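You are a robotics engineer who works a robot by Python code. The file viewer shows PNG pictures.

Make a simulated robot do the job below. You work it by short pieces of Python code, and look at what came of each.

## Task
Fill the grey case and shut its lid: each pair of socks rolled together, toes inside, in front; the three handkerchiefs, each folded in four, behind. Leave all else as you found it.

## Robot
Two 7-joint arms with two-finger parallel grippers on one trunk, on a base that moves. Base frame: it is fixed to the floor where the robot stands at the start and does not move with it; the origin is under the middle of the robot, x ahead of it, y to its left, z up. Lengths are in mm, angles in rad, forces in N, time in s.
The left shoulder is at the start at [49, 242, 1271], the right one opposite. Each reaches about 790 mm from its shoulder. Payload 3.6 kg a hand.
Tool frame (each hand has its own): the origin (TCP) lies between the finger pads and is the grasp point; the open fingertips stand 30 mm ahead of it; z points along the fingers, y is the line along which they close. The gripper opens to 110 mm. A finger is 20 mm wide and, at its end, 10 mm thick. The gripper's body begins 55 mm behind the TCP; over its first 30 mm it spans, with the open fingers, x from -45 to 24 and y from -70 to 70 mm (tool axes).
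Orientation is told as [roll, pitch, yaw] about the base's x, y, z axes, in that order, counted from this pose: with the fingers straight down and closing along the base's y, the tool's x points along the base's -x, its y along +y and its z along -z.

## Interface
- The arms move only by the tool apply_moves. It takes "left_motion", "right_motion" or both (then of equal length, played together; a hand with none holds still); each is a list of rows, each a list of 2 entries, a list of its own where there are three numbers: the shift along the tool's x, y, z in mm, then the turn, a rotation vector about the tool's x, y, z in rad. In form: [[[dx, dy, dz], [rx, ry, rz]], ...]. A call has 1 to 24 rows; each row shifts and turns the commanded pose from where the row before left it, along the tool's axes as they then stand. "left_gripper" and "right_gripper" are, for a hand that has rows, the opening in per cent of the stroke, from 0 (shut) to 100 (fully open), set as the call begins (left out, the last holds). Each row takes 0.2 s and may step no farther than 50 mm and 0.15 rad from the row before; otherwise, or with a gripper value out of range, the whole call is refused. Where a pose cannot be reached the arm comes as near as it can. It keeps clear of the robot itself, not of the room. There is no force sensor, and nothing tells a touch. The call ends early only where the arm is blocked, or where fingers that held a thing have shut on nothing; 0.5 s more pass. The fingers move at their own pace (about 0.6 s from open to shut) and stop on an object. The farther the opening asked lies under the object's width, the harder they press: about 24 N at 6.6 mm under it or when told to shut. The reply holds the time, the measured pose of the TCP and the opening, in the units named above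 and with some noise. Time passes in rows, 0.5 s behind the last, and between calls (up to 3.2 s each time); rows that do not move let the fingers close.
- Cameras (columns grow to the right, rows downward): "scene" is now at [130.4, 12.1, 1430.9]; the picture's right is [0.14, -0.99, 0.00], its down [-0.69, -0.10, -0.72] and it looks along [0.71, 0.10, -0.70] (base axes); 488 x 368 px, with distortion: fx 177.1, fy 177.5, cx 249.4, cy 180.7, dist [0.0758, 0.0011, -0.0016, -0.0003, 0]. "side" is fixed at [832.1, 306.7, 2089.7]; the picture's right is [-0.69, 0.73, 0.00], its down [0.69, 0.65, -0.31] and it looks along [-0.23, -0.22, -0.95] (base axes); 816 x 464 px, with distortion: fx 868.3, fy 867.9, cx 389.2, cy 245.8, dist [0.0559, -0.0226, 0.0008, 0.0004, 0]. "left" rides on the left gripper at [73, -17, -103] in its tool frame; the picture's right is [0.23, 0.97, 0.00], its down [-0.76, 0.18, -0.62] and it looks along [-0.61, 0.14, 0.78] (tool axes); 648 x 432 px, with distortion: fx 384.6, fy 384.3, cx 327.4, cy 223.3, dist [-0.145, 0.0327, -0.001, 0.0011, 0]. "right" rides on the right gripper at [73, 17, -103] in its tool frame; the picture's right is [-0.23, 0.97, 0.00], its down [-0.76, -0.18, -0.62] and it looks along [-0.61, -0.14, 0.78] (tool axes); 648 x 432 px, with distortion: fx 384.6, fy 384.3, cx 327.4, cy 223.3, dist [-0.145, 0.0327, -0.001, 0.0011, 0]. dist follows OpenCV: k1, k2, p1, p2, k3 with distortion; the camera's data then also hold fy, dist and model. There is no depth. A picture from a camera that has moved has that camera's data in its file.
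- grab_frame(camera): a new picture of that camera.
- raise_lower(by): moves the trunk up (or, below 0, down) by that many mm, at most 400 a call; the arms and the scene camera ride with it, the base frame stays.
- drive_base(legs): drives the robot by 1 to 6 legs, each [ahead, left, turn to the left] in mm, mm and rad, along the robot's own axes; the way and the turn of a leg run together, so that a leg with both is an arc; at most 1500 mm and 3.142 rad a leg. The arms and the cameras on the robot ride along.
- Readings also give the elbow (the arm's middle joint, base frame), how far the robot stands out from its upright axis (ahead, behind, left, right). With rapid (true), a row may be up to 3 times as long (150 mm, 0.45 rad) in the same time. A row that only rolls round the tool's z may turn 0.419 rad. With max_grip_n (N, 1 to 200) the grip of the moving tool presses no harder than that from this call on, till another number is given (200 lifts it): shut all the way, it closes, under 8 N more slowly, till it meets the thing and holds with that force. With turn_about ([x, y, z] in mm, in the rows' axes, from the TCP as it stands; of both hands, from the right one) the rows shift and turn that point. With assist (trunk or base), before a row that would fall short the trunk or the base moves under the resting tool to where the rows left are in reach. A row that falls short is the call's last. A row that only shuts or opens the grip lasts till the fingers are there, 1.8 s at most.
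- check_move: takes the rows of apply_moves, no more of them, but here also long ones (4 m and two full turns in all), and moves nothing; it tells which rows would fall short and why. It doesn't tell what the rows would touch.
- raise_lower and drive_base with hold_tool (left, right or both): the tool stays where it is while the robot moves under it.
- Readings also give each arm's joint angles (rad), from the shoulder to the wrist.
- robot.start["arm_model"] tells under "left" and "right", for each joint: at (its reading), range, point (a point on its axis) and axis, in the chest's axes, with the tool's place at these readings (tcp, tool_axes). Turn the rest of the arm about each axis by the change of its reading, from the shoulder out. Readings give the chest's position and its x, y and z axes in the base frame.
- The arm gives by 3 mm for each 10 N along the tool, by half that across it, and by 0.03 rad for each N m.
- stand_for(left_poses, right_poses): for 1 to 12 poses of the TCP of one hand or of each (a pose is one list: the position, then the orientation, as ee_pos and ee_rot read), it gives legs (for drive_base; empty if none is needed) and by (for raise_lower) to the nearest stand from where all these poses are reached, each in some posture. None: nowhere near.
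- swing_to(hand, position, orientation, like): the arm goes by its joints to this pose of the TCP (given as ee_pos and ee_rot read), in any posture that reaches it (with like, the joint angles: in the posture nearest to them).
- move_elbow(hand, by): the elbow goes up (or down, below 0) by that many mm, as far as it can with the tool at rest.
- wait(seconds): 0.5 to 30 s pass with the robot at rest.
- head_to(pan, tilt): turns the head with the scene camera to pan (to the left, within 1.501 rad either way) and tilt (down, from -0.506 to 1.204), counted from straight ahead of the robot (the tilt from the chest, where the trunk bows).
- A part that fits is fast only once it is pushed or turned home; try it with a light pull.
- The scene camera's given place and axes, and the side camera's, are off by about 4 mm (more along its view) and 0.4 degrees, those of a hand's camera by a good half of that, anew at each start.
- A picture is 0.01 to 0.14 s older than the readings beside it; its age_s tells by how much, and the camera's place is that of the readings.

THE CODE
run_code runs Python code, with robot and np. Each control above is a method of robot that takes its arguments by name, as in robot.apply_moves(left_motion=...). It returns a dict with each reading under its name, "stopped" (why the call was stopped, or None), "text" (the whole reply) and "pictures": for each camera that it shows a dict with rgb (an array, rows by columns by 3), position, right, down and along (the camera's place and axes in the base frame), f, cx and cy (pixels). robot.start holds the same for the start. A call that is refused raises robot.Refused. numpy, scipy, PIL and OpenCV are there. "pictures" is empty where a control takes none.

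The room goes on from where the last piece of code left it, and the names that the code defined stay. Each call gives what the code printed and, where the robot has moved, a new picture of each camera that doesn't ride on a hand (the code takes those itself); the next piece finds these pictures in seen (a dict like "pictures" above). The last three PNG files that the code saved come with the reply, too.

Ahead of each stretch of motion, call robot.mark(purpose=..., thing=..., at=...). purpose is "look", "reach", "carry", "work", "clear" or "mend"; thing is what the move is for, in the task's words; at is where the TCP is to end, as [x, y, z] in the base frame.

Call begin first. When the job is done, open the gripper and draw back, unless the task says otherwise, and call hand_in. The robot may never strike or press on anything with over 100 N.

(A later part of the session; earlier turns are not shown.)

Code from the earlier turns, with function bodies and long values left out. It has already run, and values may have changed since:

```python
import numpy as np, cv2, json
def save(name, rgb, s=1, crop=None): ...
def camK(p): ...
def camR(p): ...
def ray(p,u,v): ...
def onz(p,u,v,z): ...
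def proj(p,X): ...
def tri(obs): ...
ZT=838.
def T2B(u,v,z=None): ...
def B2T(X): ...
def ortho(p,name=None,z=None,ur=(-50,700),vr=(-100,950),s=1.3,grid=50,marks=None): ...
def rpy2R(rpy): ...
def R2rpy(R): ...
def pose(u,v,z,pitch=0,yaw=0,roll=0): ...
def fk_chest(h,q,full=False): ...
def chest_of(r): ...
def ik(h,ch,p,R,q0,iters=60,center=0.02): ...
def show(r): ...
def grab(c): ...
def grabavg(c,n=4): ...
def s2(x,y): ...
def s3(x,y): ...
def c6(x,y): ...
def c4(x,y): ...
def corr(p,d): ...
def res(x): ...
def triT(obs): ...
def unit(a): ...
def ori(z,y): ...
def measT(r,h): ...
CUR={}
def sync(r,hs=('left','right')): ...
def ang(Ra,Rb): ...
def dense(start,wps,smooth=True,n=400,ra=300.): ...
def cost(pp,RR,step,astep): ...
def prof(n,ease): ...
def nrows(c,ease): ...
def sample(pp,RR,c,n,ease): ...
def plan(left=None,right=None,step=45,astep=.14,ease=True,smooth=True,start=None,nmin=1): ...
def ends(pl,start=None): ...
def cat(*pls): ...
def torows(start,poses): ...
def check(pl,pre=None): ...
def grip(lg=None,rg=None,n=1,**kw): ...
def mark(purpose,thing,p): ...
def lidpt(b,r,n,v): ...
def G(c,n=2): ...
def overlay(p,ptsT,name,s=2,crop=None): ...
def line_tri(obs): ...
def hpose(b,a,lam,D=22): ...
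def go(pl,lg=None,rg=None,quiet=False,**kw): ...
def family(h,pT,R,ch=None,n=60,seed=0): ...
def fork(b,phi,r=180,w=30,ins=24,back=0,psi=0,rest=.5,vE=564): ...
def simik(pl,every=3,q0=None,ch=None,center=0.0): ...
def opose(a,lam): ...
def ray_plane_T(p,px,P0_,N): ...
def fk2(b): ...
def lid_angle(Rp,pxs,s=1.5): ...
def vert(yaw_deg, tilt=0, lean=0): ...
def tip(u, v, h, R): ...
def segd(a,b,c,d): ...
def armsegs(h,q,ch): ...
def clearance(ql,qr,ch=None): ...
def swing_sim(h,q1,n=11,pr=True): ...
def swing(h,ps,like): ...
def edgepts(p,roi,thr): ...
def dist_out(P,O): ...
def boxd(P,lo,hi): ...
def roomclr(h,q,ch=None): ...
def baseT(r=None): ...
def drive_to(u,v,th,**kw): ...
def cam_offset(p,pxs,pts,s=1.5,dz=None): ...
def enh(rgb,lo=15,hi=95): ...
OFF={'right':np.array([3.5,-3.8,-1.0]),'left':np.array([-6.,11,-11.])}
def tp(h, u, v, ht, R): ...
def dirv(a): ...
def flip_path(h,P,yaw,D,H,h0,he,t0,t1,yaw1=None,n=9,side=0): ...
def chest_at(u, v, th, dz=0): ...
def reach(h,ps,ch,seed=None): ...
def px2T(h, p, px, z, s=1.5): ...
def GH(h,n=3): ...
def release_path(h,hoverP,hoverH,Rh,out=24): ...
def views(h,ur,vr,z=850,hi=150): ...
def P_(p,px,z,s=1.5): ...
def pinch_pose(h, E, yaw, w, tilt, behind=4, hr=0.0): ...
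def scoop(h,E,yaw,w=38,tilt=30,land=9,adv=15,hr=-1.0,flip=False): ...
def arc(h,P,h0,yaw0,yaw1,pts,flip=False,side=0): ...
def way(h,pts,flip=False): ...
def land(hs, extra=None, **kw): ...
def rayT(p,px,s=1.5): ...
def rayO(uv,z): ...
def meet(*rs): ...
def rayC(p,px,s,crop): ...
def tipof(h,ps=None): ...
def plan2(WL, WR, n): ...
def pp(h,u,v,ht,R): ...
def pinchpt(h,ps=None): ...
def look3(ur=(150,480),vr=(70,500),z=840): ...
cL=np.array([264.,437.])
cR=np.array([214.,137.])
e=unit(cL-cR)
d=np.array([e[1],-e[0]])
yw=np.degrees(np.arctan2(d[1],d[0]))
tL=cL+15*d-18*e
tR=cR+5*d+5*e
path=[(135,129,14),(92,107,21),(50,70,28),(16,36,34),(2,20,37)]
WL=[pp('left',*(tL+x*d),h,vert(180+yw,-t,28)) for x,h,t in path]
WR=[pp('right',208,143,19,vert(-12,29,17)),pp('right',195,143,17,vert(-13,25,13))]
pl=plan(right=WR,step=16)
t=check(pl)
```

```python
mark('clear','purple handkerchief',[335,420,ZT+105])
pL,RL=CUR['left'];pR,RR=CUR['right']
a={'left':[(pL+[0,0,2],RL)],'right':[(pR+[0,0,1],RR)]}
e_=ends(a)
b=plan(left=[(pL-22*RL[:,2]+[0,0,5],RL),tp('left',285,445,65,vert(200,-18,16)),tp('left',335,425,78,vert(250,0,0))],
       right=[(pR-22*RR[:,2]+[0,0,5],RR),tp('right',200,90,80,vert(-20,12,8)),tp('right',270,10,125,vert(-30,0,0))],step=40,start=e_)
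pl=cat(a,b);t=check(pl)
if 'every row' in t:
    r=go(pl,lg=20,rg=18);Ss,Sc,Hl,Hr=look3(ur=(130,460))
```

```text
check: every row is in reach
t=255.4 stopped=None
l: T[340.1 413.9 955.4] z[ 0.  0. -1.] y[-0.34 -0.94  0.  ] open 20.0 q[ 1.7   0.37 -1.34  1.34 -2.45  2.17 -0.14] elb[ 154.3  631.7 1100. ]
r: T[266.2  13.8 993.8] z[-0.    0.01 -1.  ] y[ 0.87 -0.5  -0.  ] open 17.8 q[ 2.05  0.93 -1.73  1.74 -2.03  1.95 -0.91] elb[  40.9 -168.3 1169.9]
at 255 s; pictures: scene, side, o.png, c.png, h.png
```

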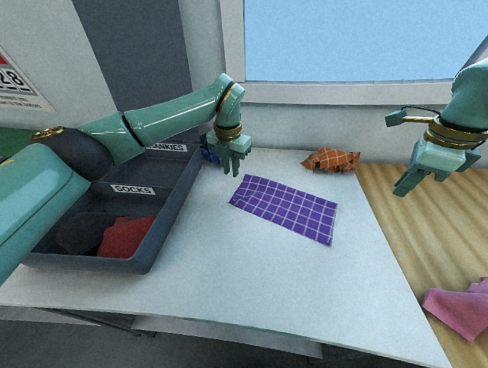

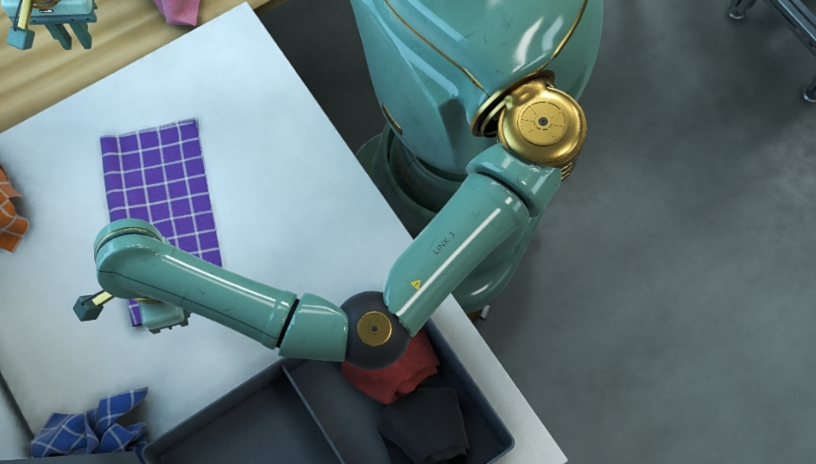

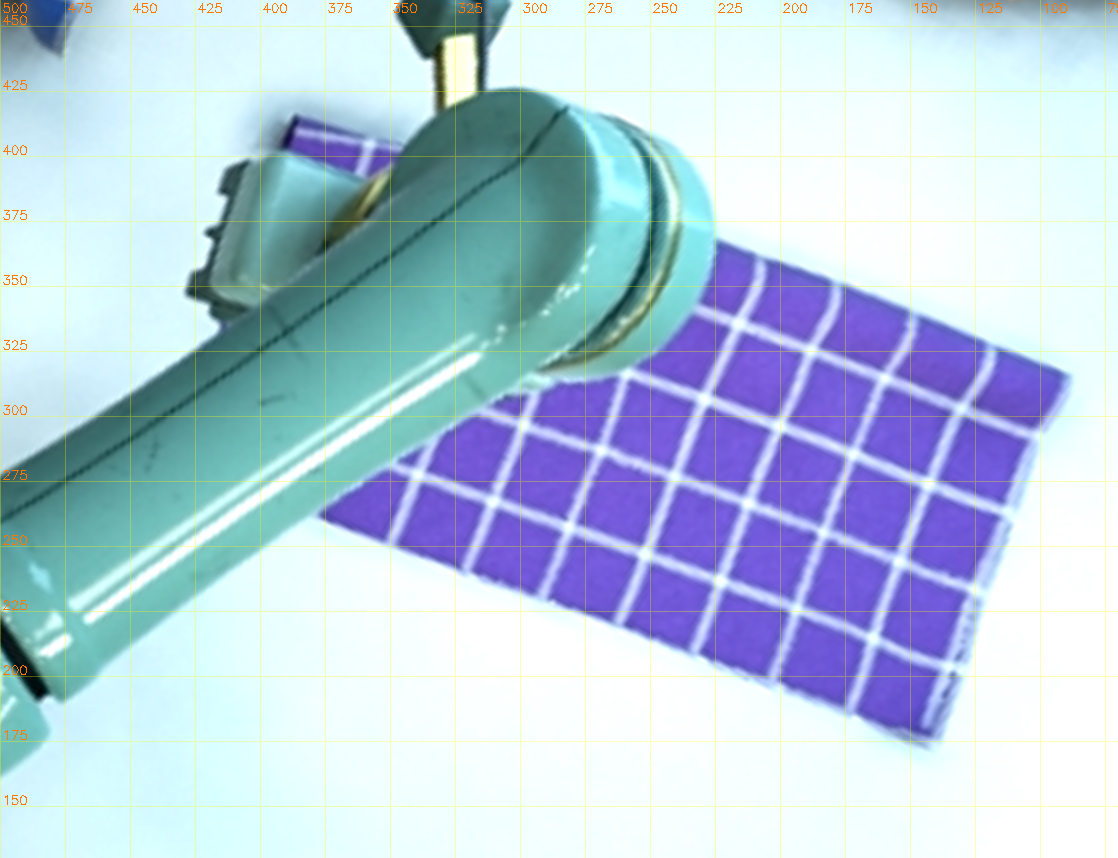

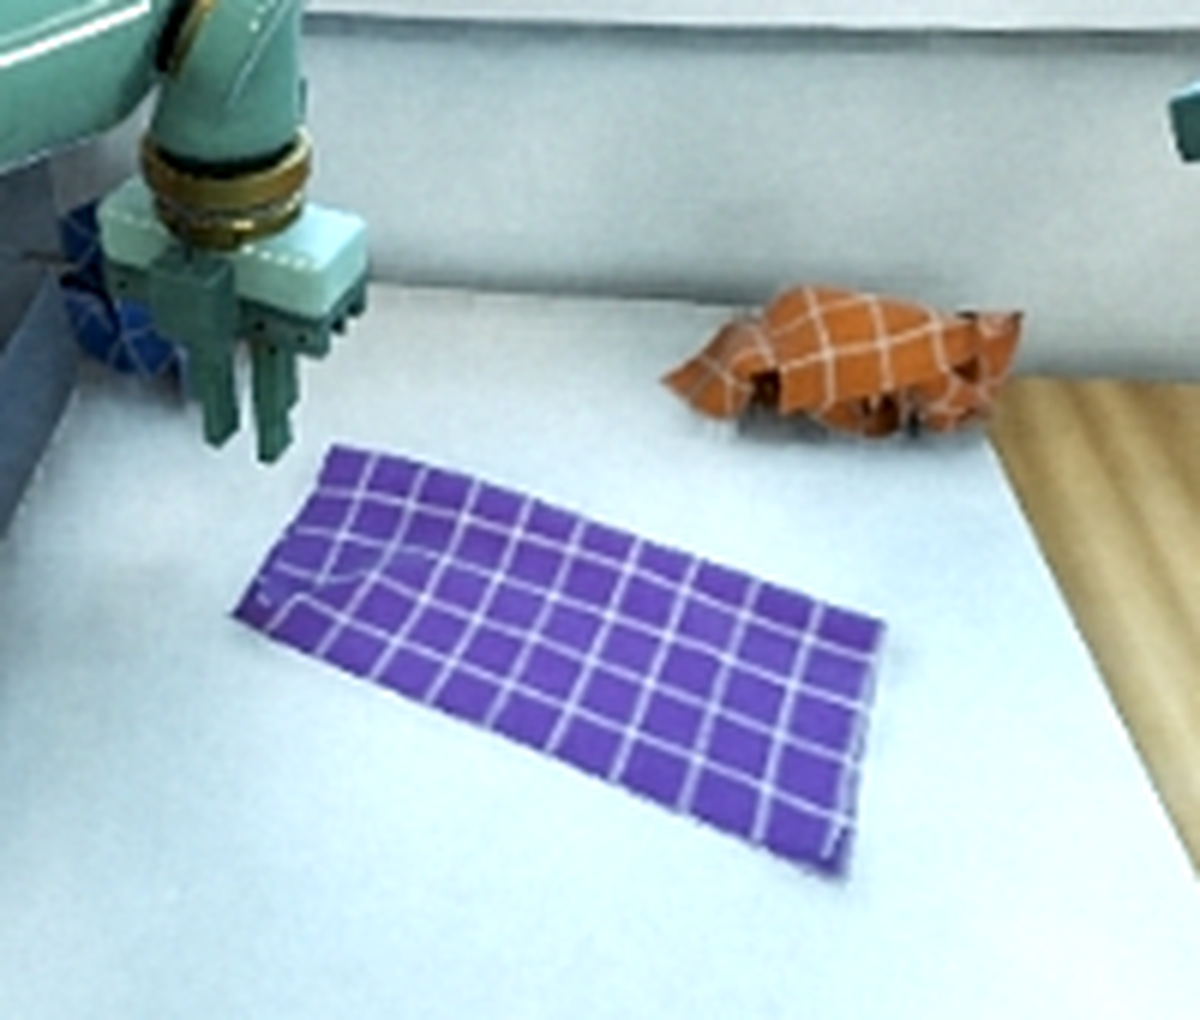

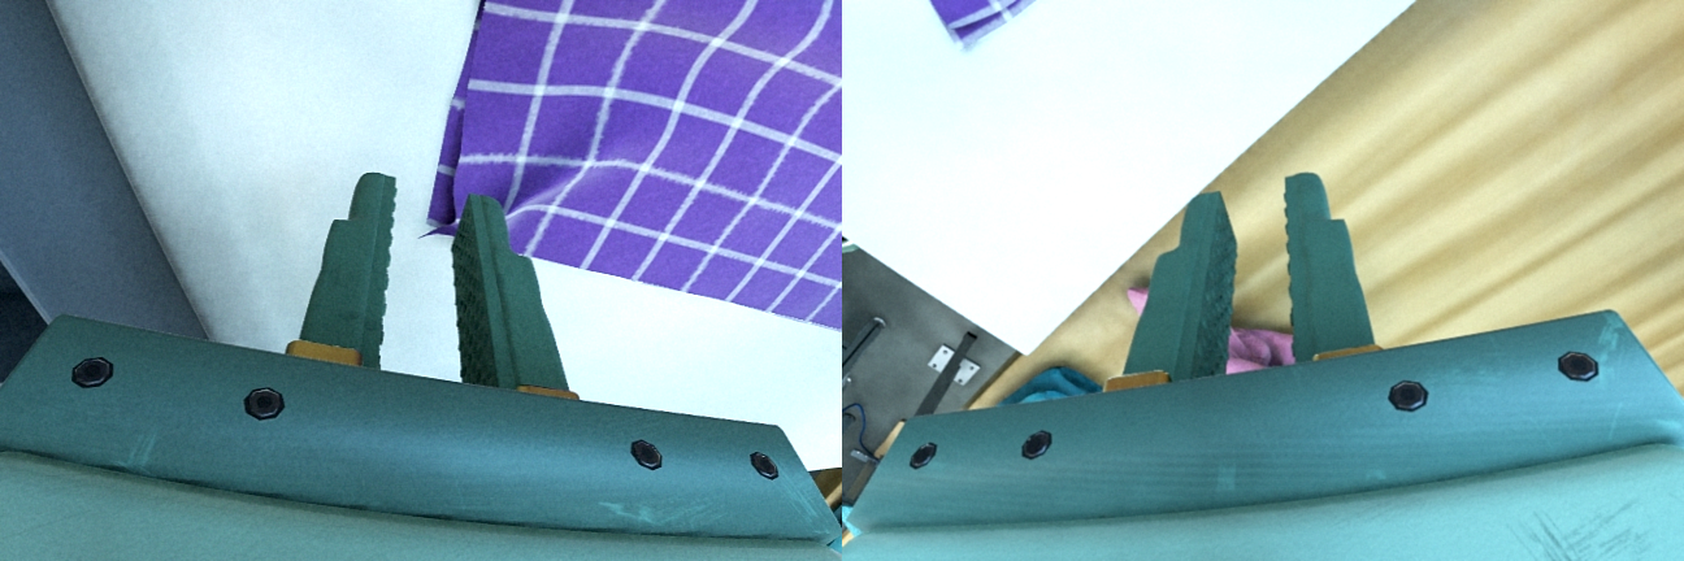

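```python
Hl=GH('left',3);He=dict(Hl);He['rgb']=enh(Hl['rgb'],10,200);ortho(He,'o.png',z=841,ur=(220,430),vr=(300,480),s=4,grid=25)
```

```text
at 255 s; pictures: o.png
```

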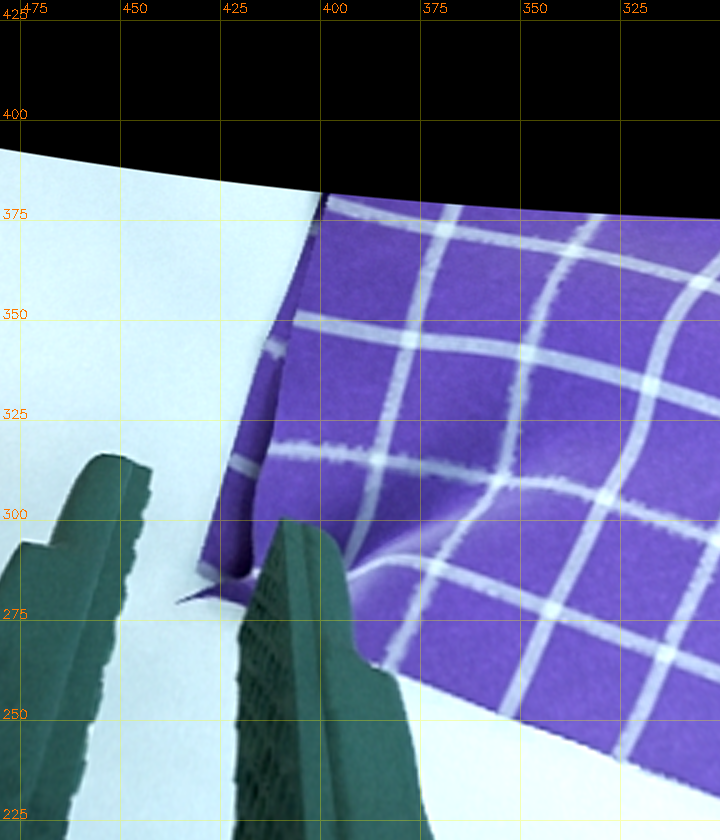

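```python
OFF['left']=np.array([-5.,12,-12])
w_=dirv(-107);E=np.array([345.,413.]);P5=E+15*w_;R5=vert(253)
mark('reach','purple handkerchief',[*P5,ZT+29])
dd=land({'left':(P5,R5,-1.2)},lg=40)
if 1.5<dd['left']<5:
    r=grip(lg=0,n=2)
Hl=GH('left',2);save('r.png',enh(Hl['rgb'],10,200),1.5)
```

```text
dev left [0.4 0.4 2.2] 0.007
press {'left': 2.2}
t=257.8 stopped=None
l: T[345.5 386.4 880.8] z[ 0.01  0.   -1.  ] y[-0.3  -0.96 -0.  ] open 2.2 q[ 1.58  0.29 -1.38  1.25 -2.47  2.   -0.  ] elb[ 155.3  606.1 1060.1]
r: T[265.6  13.2 993.6] z[ 0.    0.01 -1.  ] y[ 0.87 -0.5  -0.  ] open 17.8 q[ 2.06  0.93 -1.73  1.74 -2.03  1.95 -0.91] elb[  40.2 -169.7 1169.9]
  dev left [-0.2 -0.2  2. ] 0.007
at 258 s; pictures: scene, side, r.png
```

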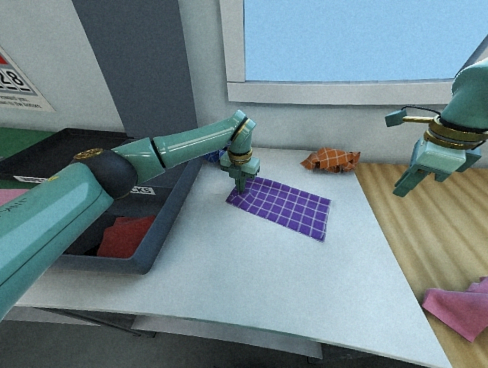

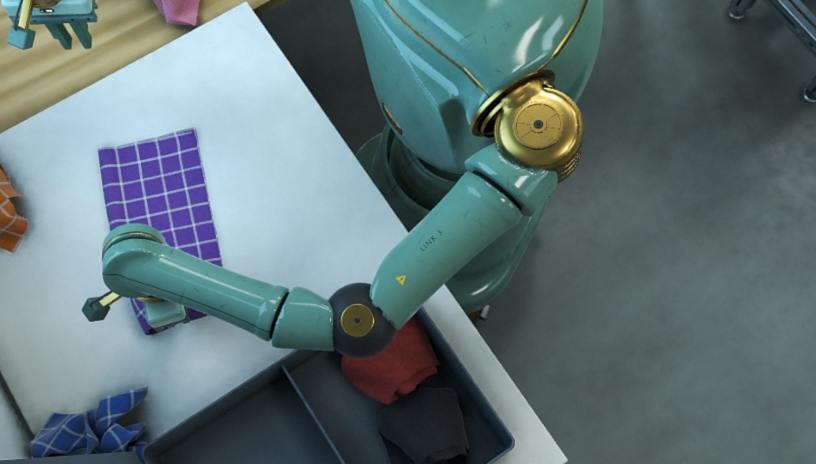

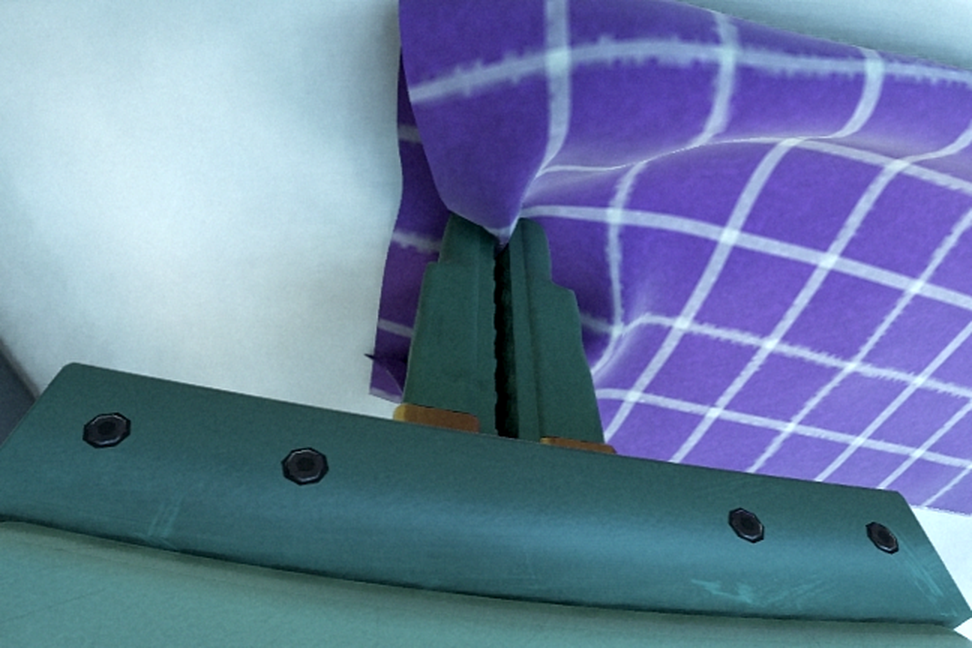

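```python
mark('mend','purple handkerchief',[*(P5+5*w_),ZT+29])
r=go({'left':[tp('left',*(P5+2*w_),7,R5),tp('left',*(P5+5*w_),14,R5)]},lg=31,quiet=True)
Hl=GH('left',2);save('r.png',enh(Hl['rgb'],10,200),1.5)
He=dict(Hl);He['rgb']=enh(Hl['rgb'],10,200);ortho(He,'o.png',z=841,ur=(260,430),vr=(320,480),s=4,grid=25,marks=[P5+5*w_])
```

```text
at 259 s; pictures: scene, side, r.png, o.png
```

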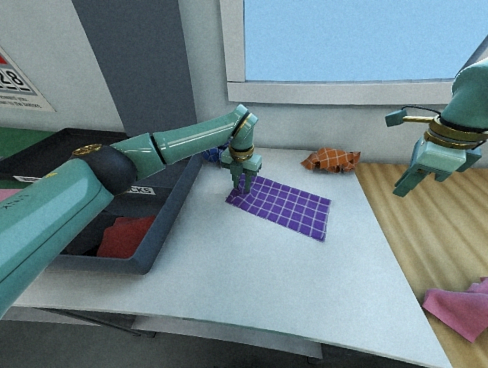

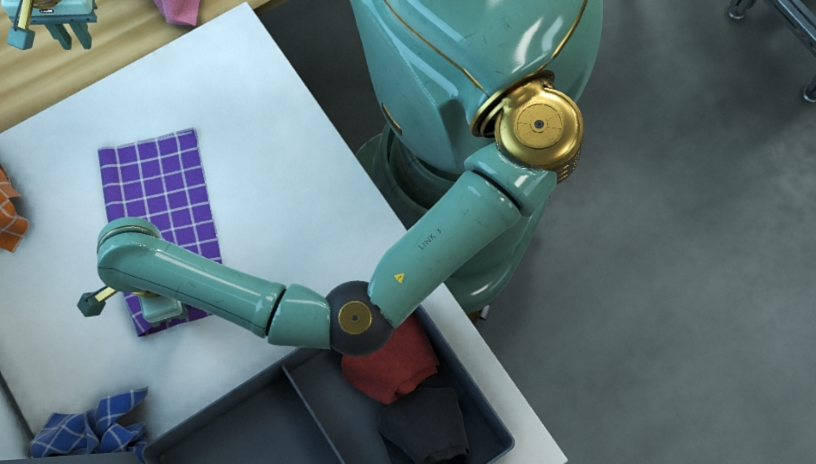

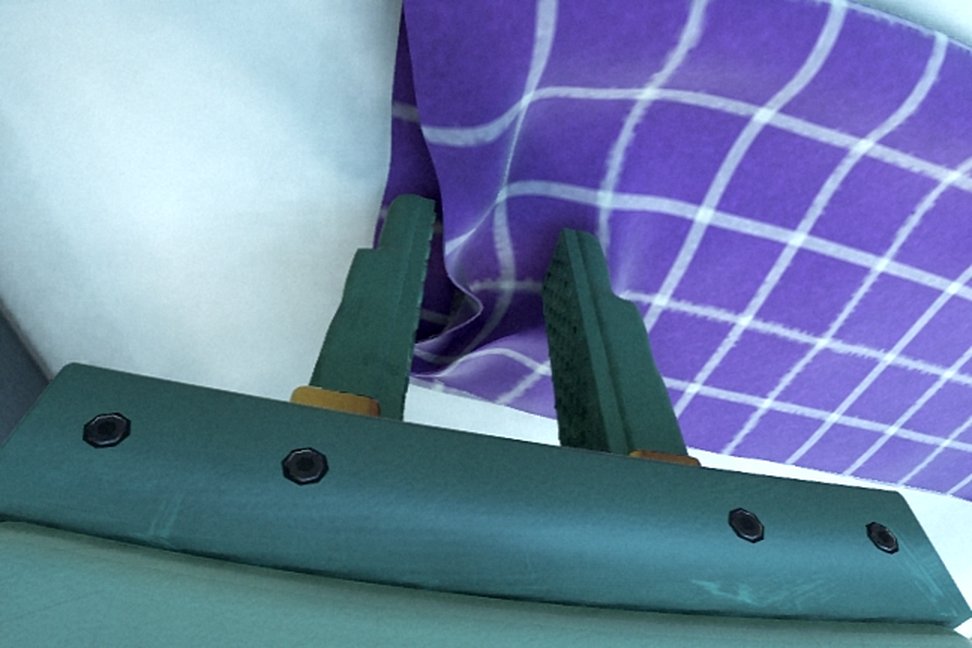

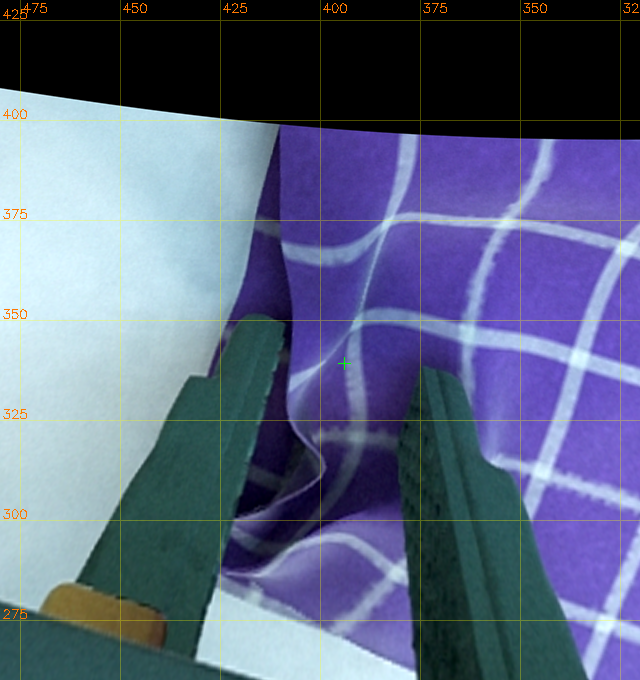

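```python
P5=P5+5*w_;R5=vert(253,2.2)
r=go({'left':[tp('left',*P5,4,R5),tp('left',*P5,-1.6,R5)]},quiet=True)
r=grip(lg=0,n=2)
Hl=GH('left',2);save('r.png',enh(Hl['rgb'],10,200),1.5)
```

```text
dev left [0.7 0.3 2.8] 0.004
t=260.9 stopped=None
l: T[345.  383.2 881. ] z[-0.01 -0.04 -1.  ] y[-0.29 -0.96  0.04] open 9.7 q[ 1.57  0.29 -1.36  1.24 -2.44  1.98  0.  ] elb[ 155.3  606.2 1058. ]
r: T[265.8  13.4 993.6] z[ 0.    0.01 -1.  ] y[ 0.87 -0.5  -0.  ] open 17.8 q[ 2.06  0.93 -1.73  1.74 -2.03  1.95 -0.91] elb[  40.2 -169.7 1169.9]
  dev left [0.5 0.2 2.6] 0.003
at 261 s; pictures: scene, side, r.png
```

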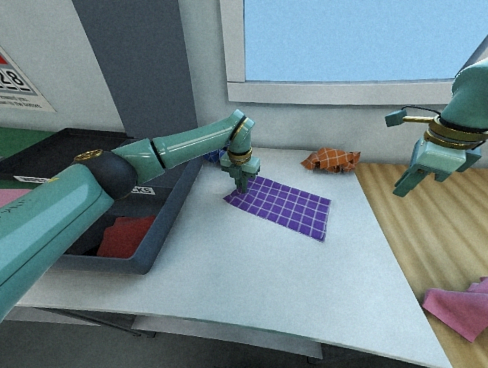

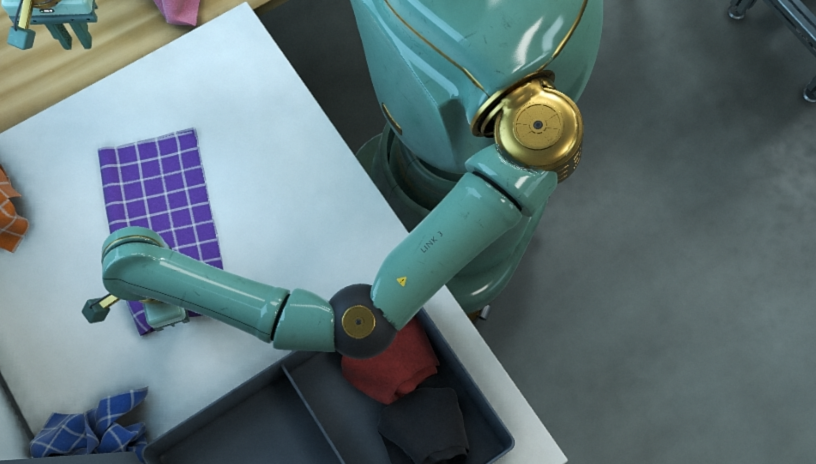

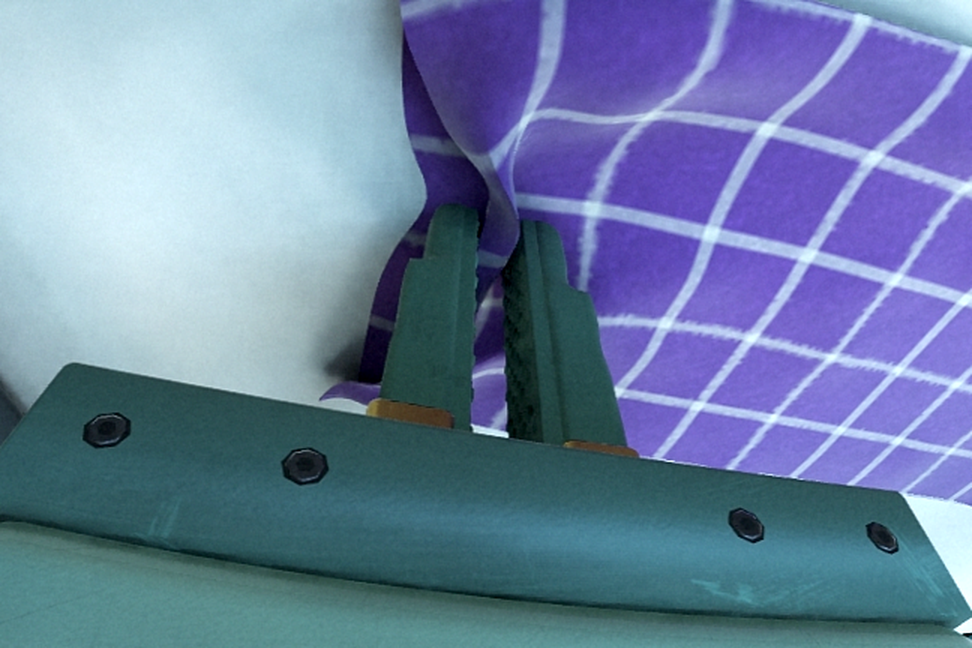

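```python
rr=robot.grab_frame(camera='left');print(rr.get('left_opening'),rr.get('time_s'),rr['text'][:300])
Hl=GH('left',2);save('r.png',enh(Hl['rgb'],10,170),4,(200,60,440,300))
```

```text
None None taken
at 261 s; pictures: r.png
```

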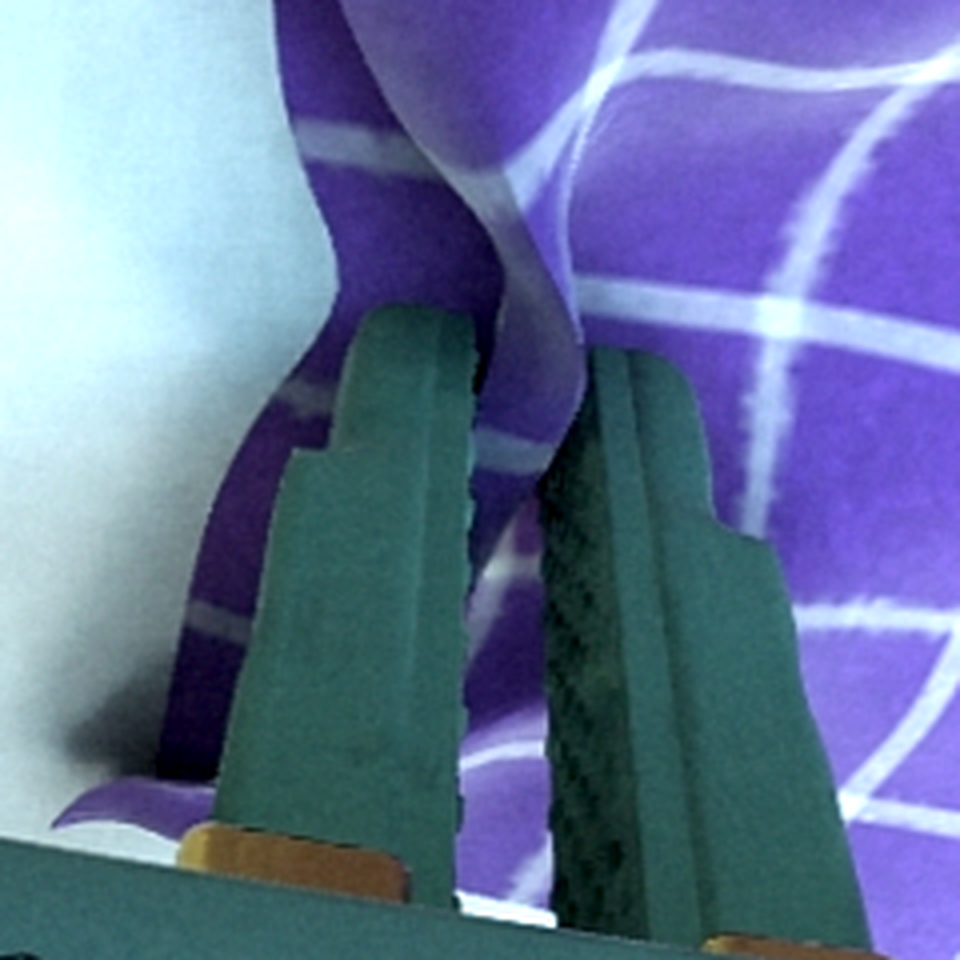

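```python
mark('work','purple handkerchief',[250,230,ZT+40])
pl=plan(left=[tp('left',*(P5+[0,3]),12,R5),tp('left',*(P5+[-2,16]),32,vert(256,2))],step=20)
r=go(pl)
Hl=GH('left',2);save('r.png',enh(Hl['rgb'],10,200),1.5)
Sc=G('scene',4);save('c.png',enh(Sc['rgb'],10,200),9,(200,150,340,250))
```

```text
t=261.8 stopped=None
l: T[343.1 399.5 912. ] z[-0.01 -0.04 -1.  ] y[-0.24 -0.97  0.04] open 9.6 q[ 1.62  0.34 -1.35  1.3  -2.42  2.04  0.02] elb[ 154.   623.4 1074.9]
r: T[266.2  13.3 993.5] z[-0.    0.01 -1.  ] y[ 0.87 -0.5  -0.  ] open 17.8 q[ 2.06  0.93 -1.73  1.74 -2.03  1.95 -0.91] elb[  40.2 -169.7 1169.9]
at 262 s; pictures: scene, side, r.png, c.png
```

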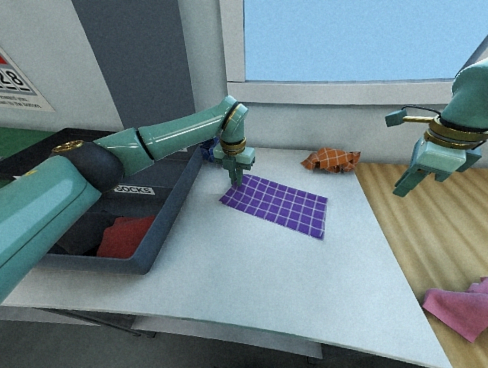

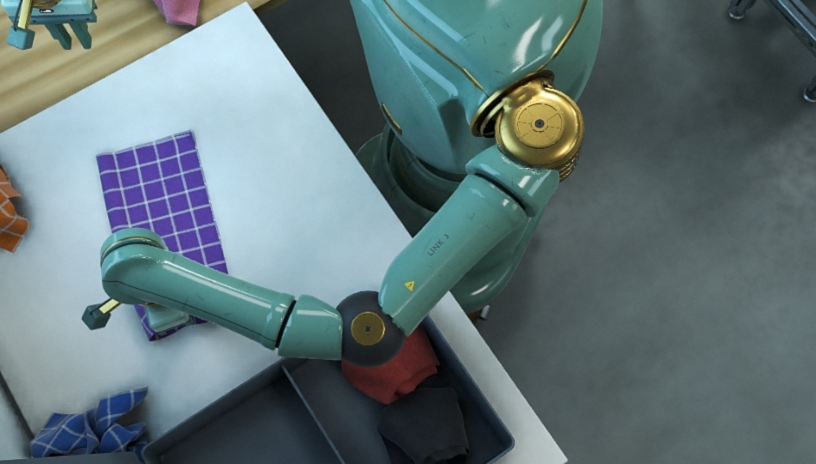

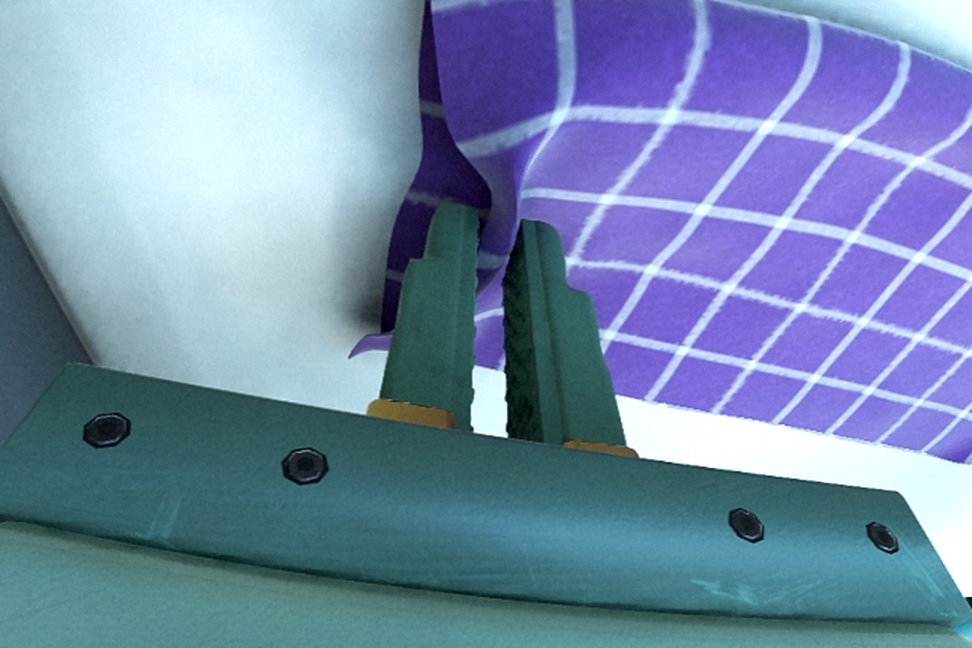

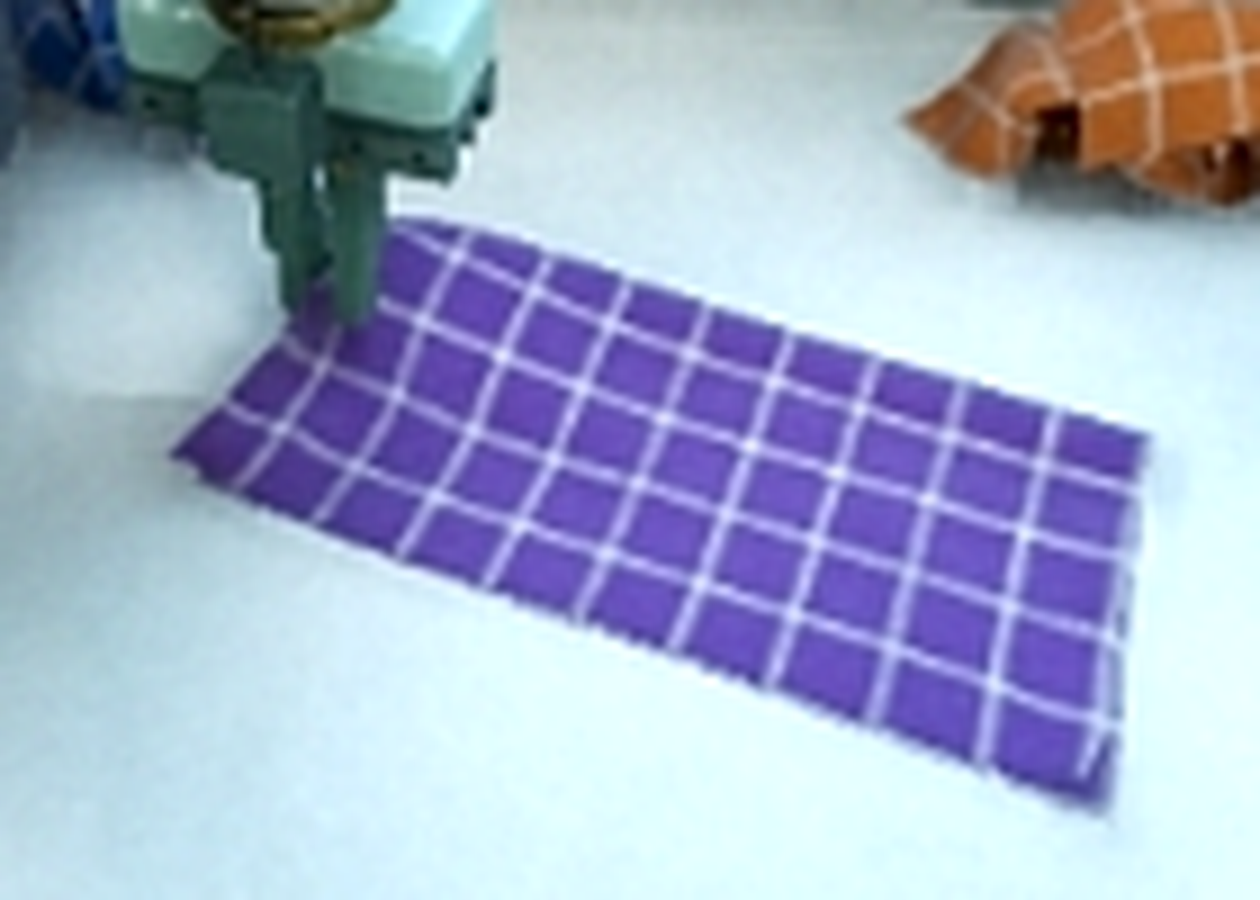

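```python
save('r.png',enh(Hl['rgb'],10,150),4,(200,0,440,270))
for z in (839,850,860,870):
    Q=[P_(Hl,px,z) for px in [(421,103),(408,196),(386,275),(381,331)]]
    print(z-838,[q[:2].round() for q in Q],[round(np.linalg.norm(a-b),1) for a,b in zip(Q,Q[1:])])
Ss=G('side',6);save('s.png',enh(Ss['rgb'],10,170),8,(110,260,260,360))
```

```text
1 [array([366., 428.]), array([338., 434.]), array([310., 444.]), array([286., 449.])] [np.float64(28.8), np.float64(30.0), np.float64(24.2)]
12 [array([369., 427.]), array([343., 433.]), array([317., 442.]), array([295., 447.])] [np.float64(26.8), np.float64(28.0), np.float64(22.6)]
22 [array([372., 426.]), array([348., 431.]), array([323., 440.]), array([302., 445.])] [np.float64(25.1), np.float64(26.1), np.float64(21.1)]
32 [array([375., 425.]), array([352., 430.]), array([330., 438.]), array([310., 442.])] [np.float64(23.3), np.float64(24.3), np.float64(19.6)]
at 262 s; pictures: r.png, s.png
```

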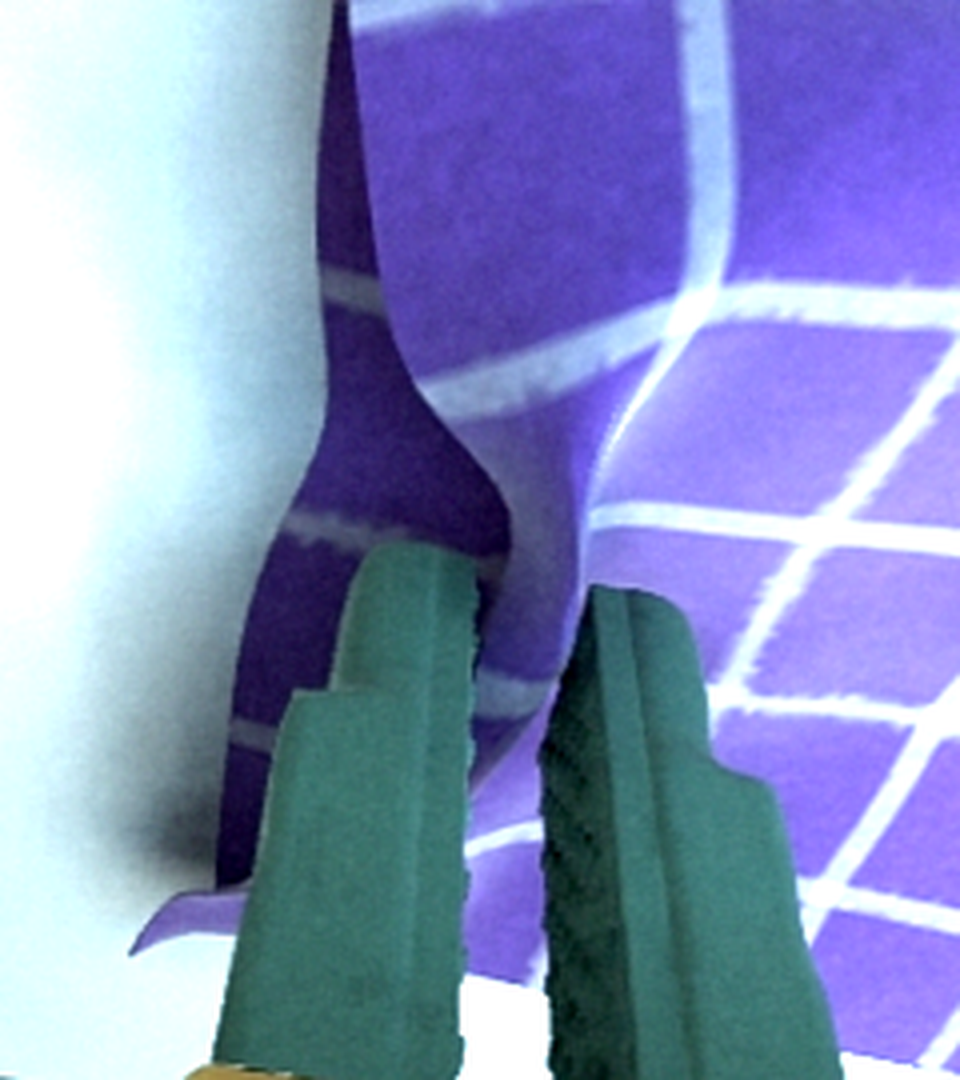

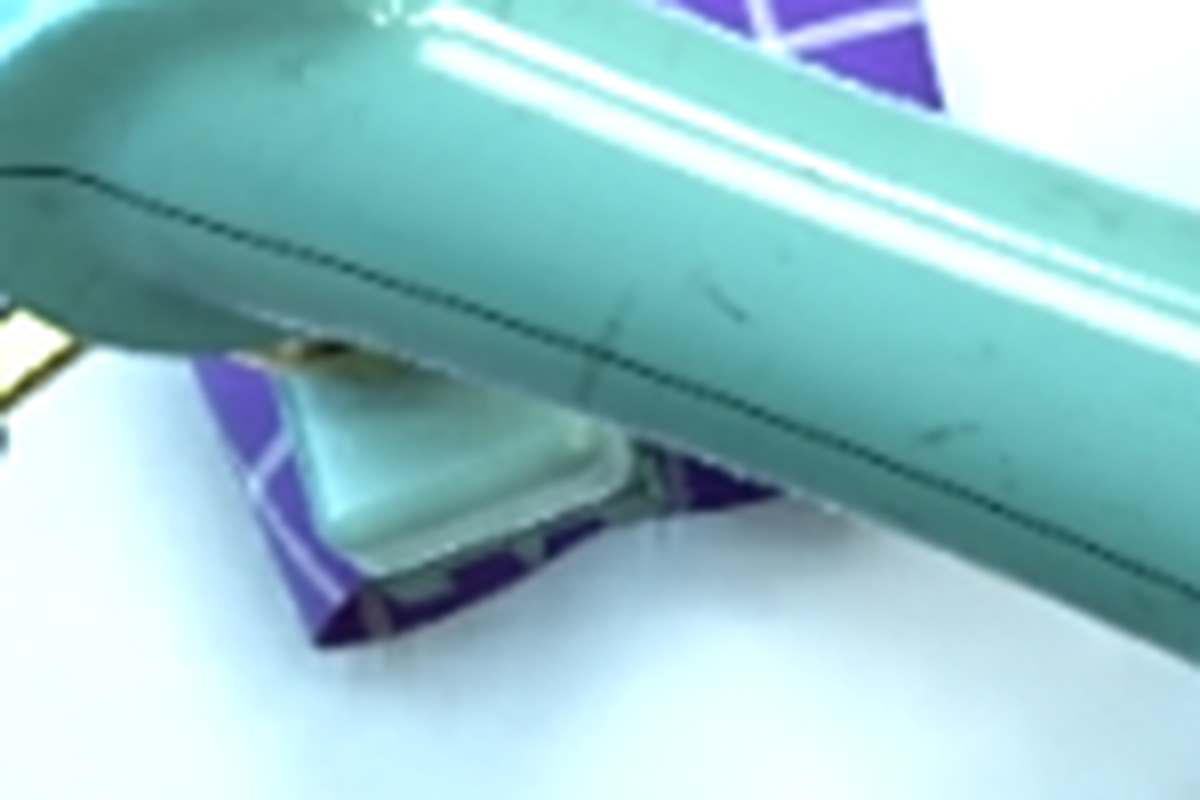

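```python
mark('mend','purple handkerchief',[333,403,ZT+29])
R5=vert(256,1.5);w_=dirv(-104);E=np.array([341.,433.])
r=go(plan(left=[tp('left',*(E+16*w_),9,R5)],step=25),quiet=True)
P5=E+32*w_
r=go({'left':[tp('left',*(E+16*w_),11,R5),tp('left',*(E+22*w_),17,R5),tp('left',*P5,12,R5),tp('left',*P5,3,R5),tp('left',*P5,-1.5,R5)]},lg=46,quiet=True)
Hl=GH('left',2);save('r.png',enh(Hl['rgb'],10,200),1.5)
```

```text
dev left [-0.1 -0.1  2.4] 0.005
at 264 s; pictures: scene, side, r.png
```

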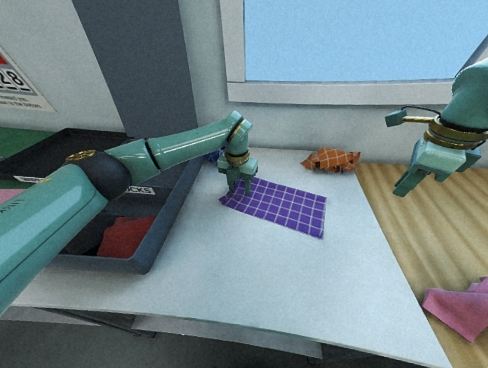

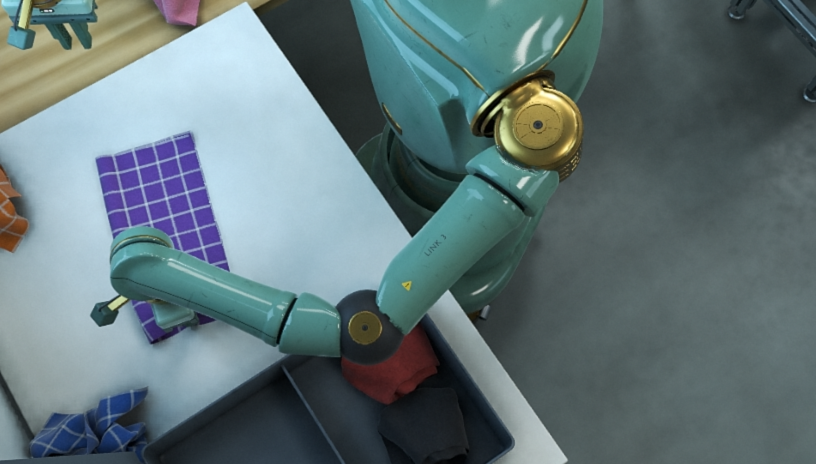

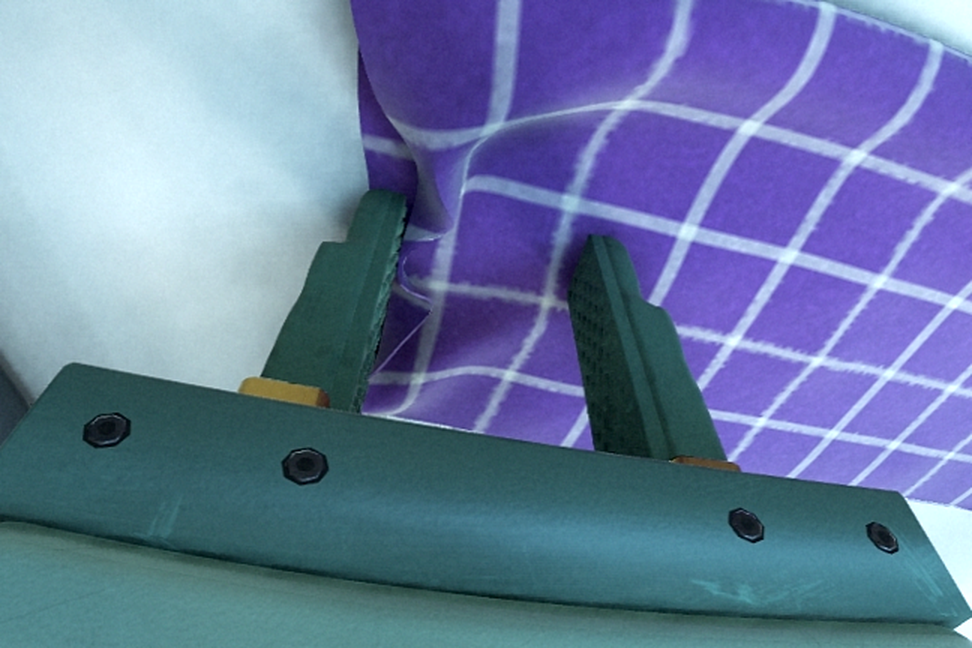

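```python
r=grip(lg=0,n=3)
Hl=GH('left',2);save('r.png',enh(Hl['rgb'],10,200),1.5)
```

```text
t=269.5 stopped=None
l: T[338.6 390.7 880.9] z[-0.   -0.03 -1.  ] y[-0.24 -0.97  0.03] open 4.2 q[ 1.57  0.32 -1.37  1.3  -2.44  1.98  0.08] elb[ 152.6  616.9 1057.8]
r: T[265.7  13.5 993.6] z[ 0.    0.01 -1.  ] y[ 0.87 -0.5  -0.  ] open 17.8 q[ 2.06  0.93 -1.73  1.74 -2.03  1.95 -0.91] elb[  40.2 -169.7 1169.9]
  dev left [0.2 0.  2.4] 0.005
at 270 s; pictures: scene, side, r.png
```

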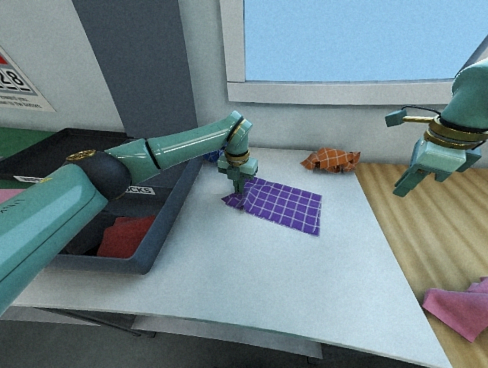

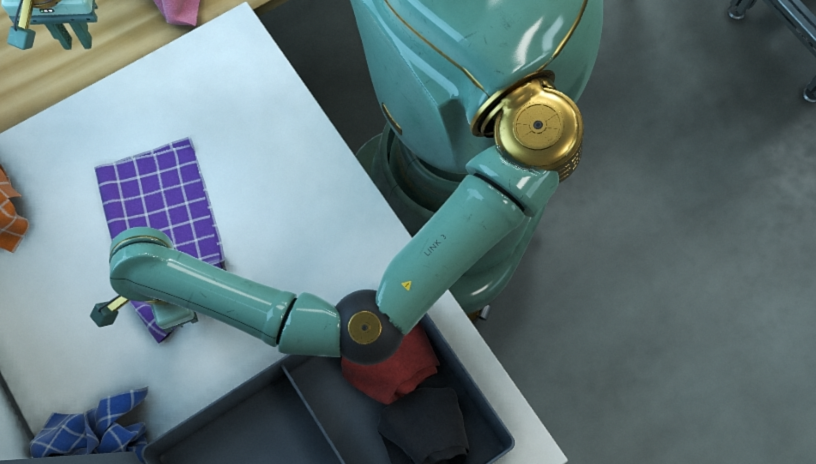

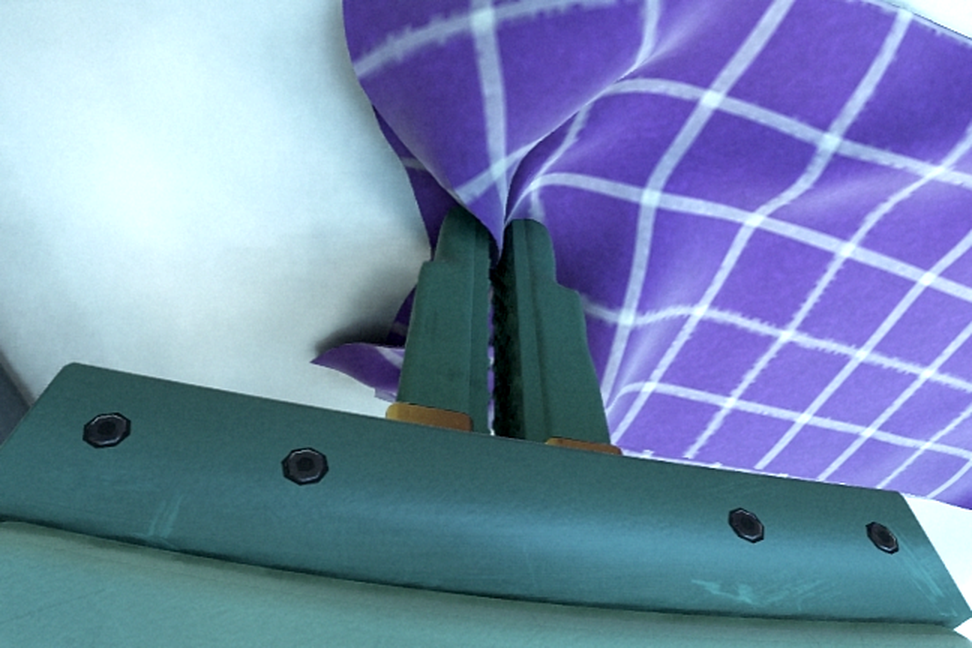

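```python
mark('work','purple handkerchief',[268,285,ZT+42])
W=[tp('left',333,415,18,vert(256,2)),tp('left',326,462,30,vert(260,8)),tp('left',322,486,44,vert(262,6)),tp('left',316,450,78,vert(262,-4)),tp('left',306,392,98,vert(261,-16))]
pl=plan(left=W,step=32);t=check(pl)
if 'every row' in t:
    r=go(pl);Ss,Sc,Hl,Hr=look3(ur=(130,460),vr=(120,550))
```

```text
check: every row is in reach
t=271.8 stopped=None
l: T[309.9 372.3 976.5] z[ 0.04  0.27 -0.96] y[-0.15 -0.95 -0.28] open 2.9 q[ 1.92  0.19 -1.63  1.34 -2.4   2.26  0.18] elb[ 162.8  575.3 1158. ]
r: T[266.1  13.5 993.2] z[-0.  0. -1.] y[ 0.87 -0.5  -0.  ] open 17.8 q[ 2.06  0.93 -1.73  1.74 -2.03  1.95 -0.91] elb[  41.  -169.5 1169.8]
at 272 s; pictures: scene, side, o.png, c.png, h.png
```

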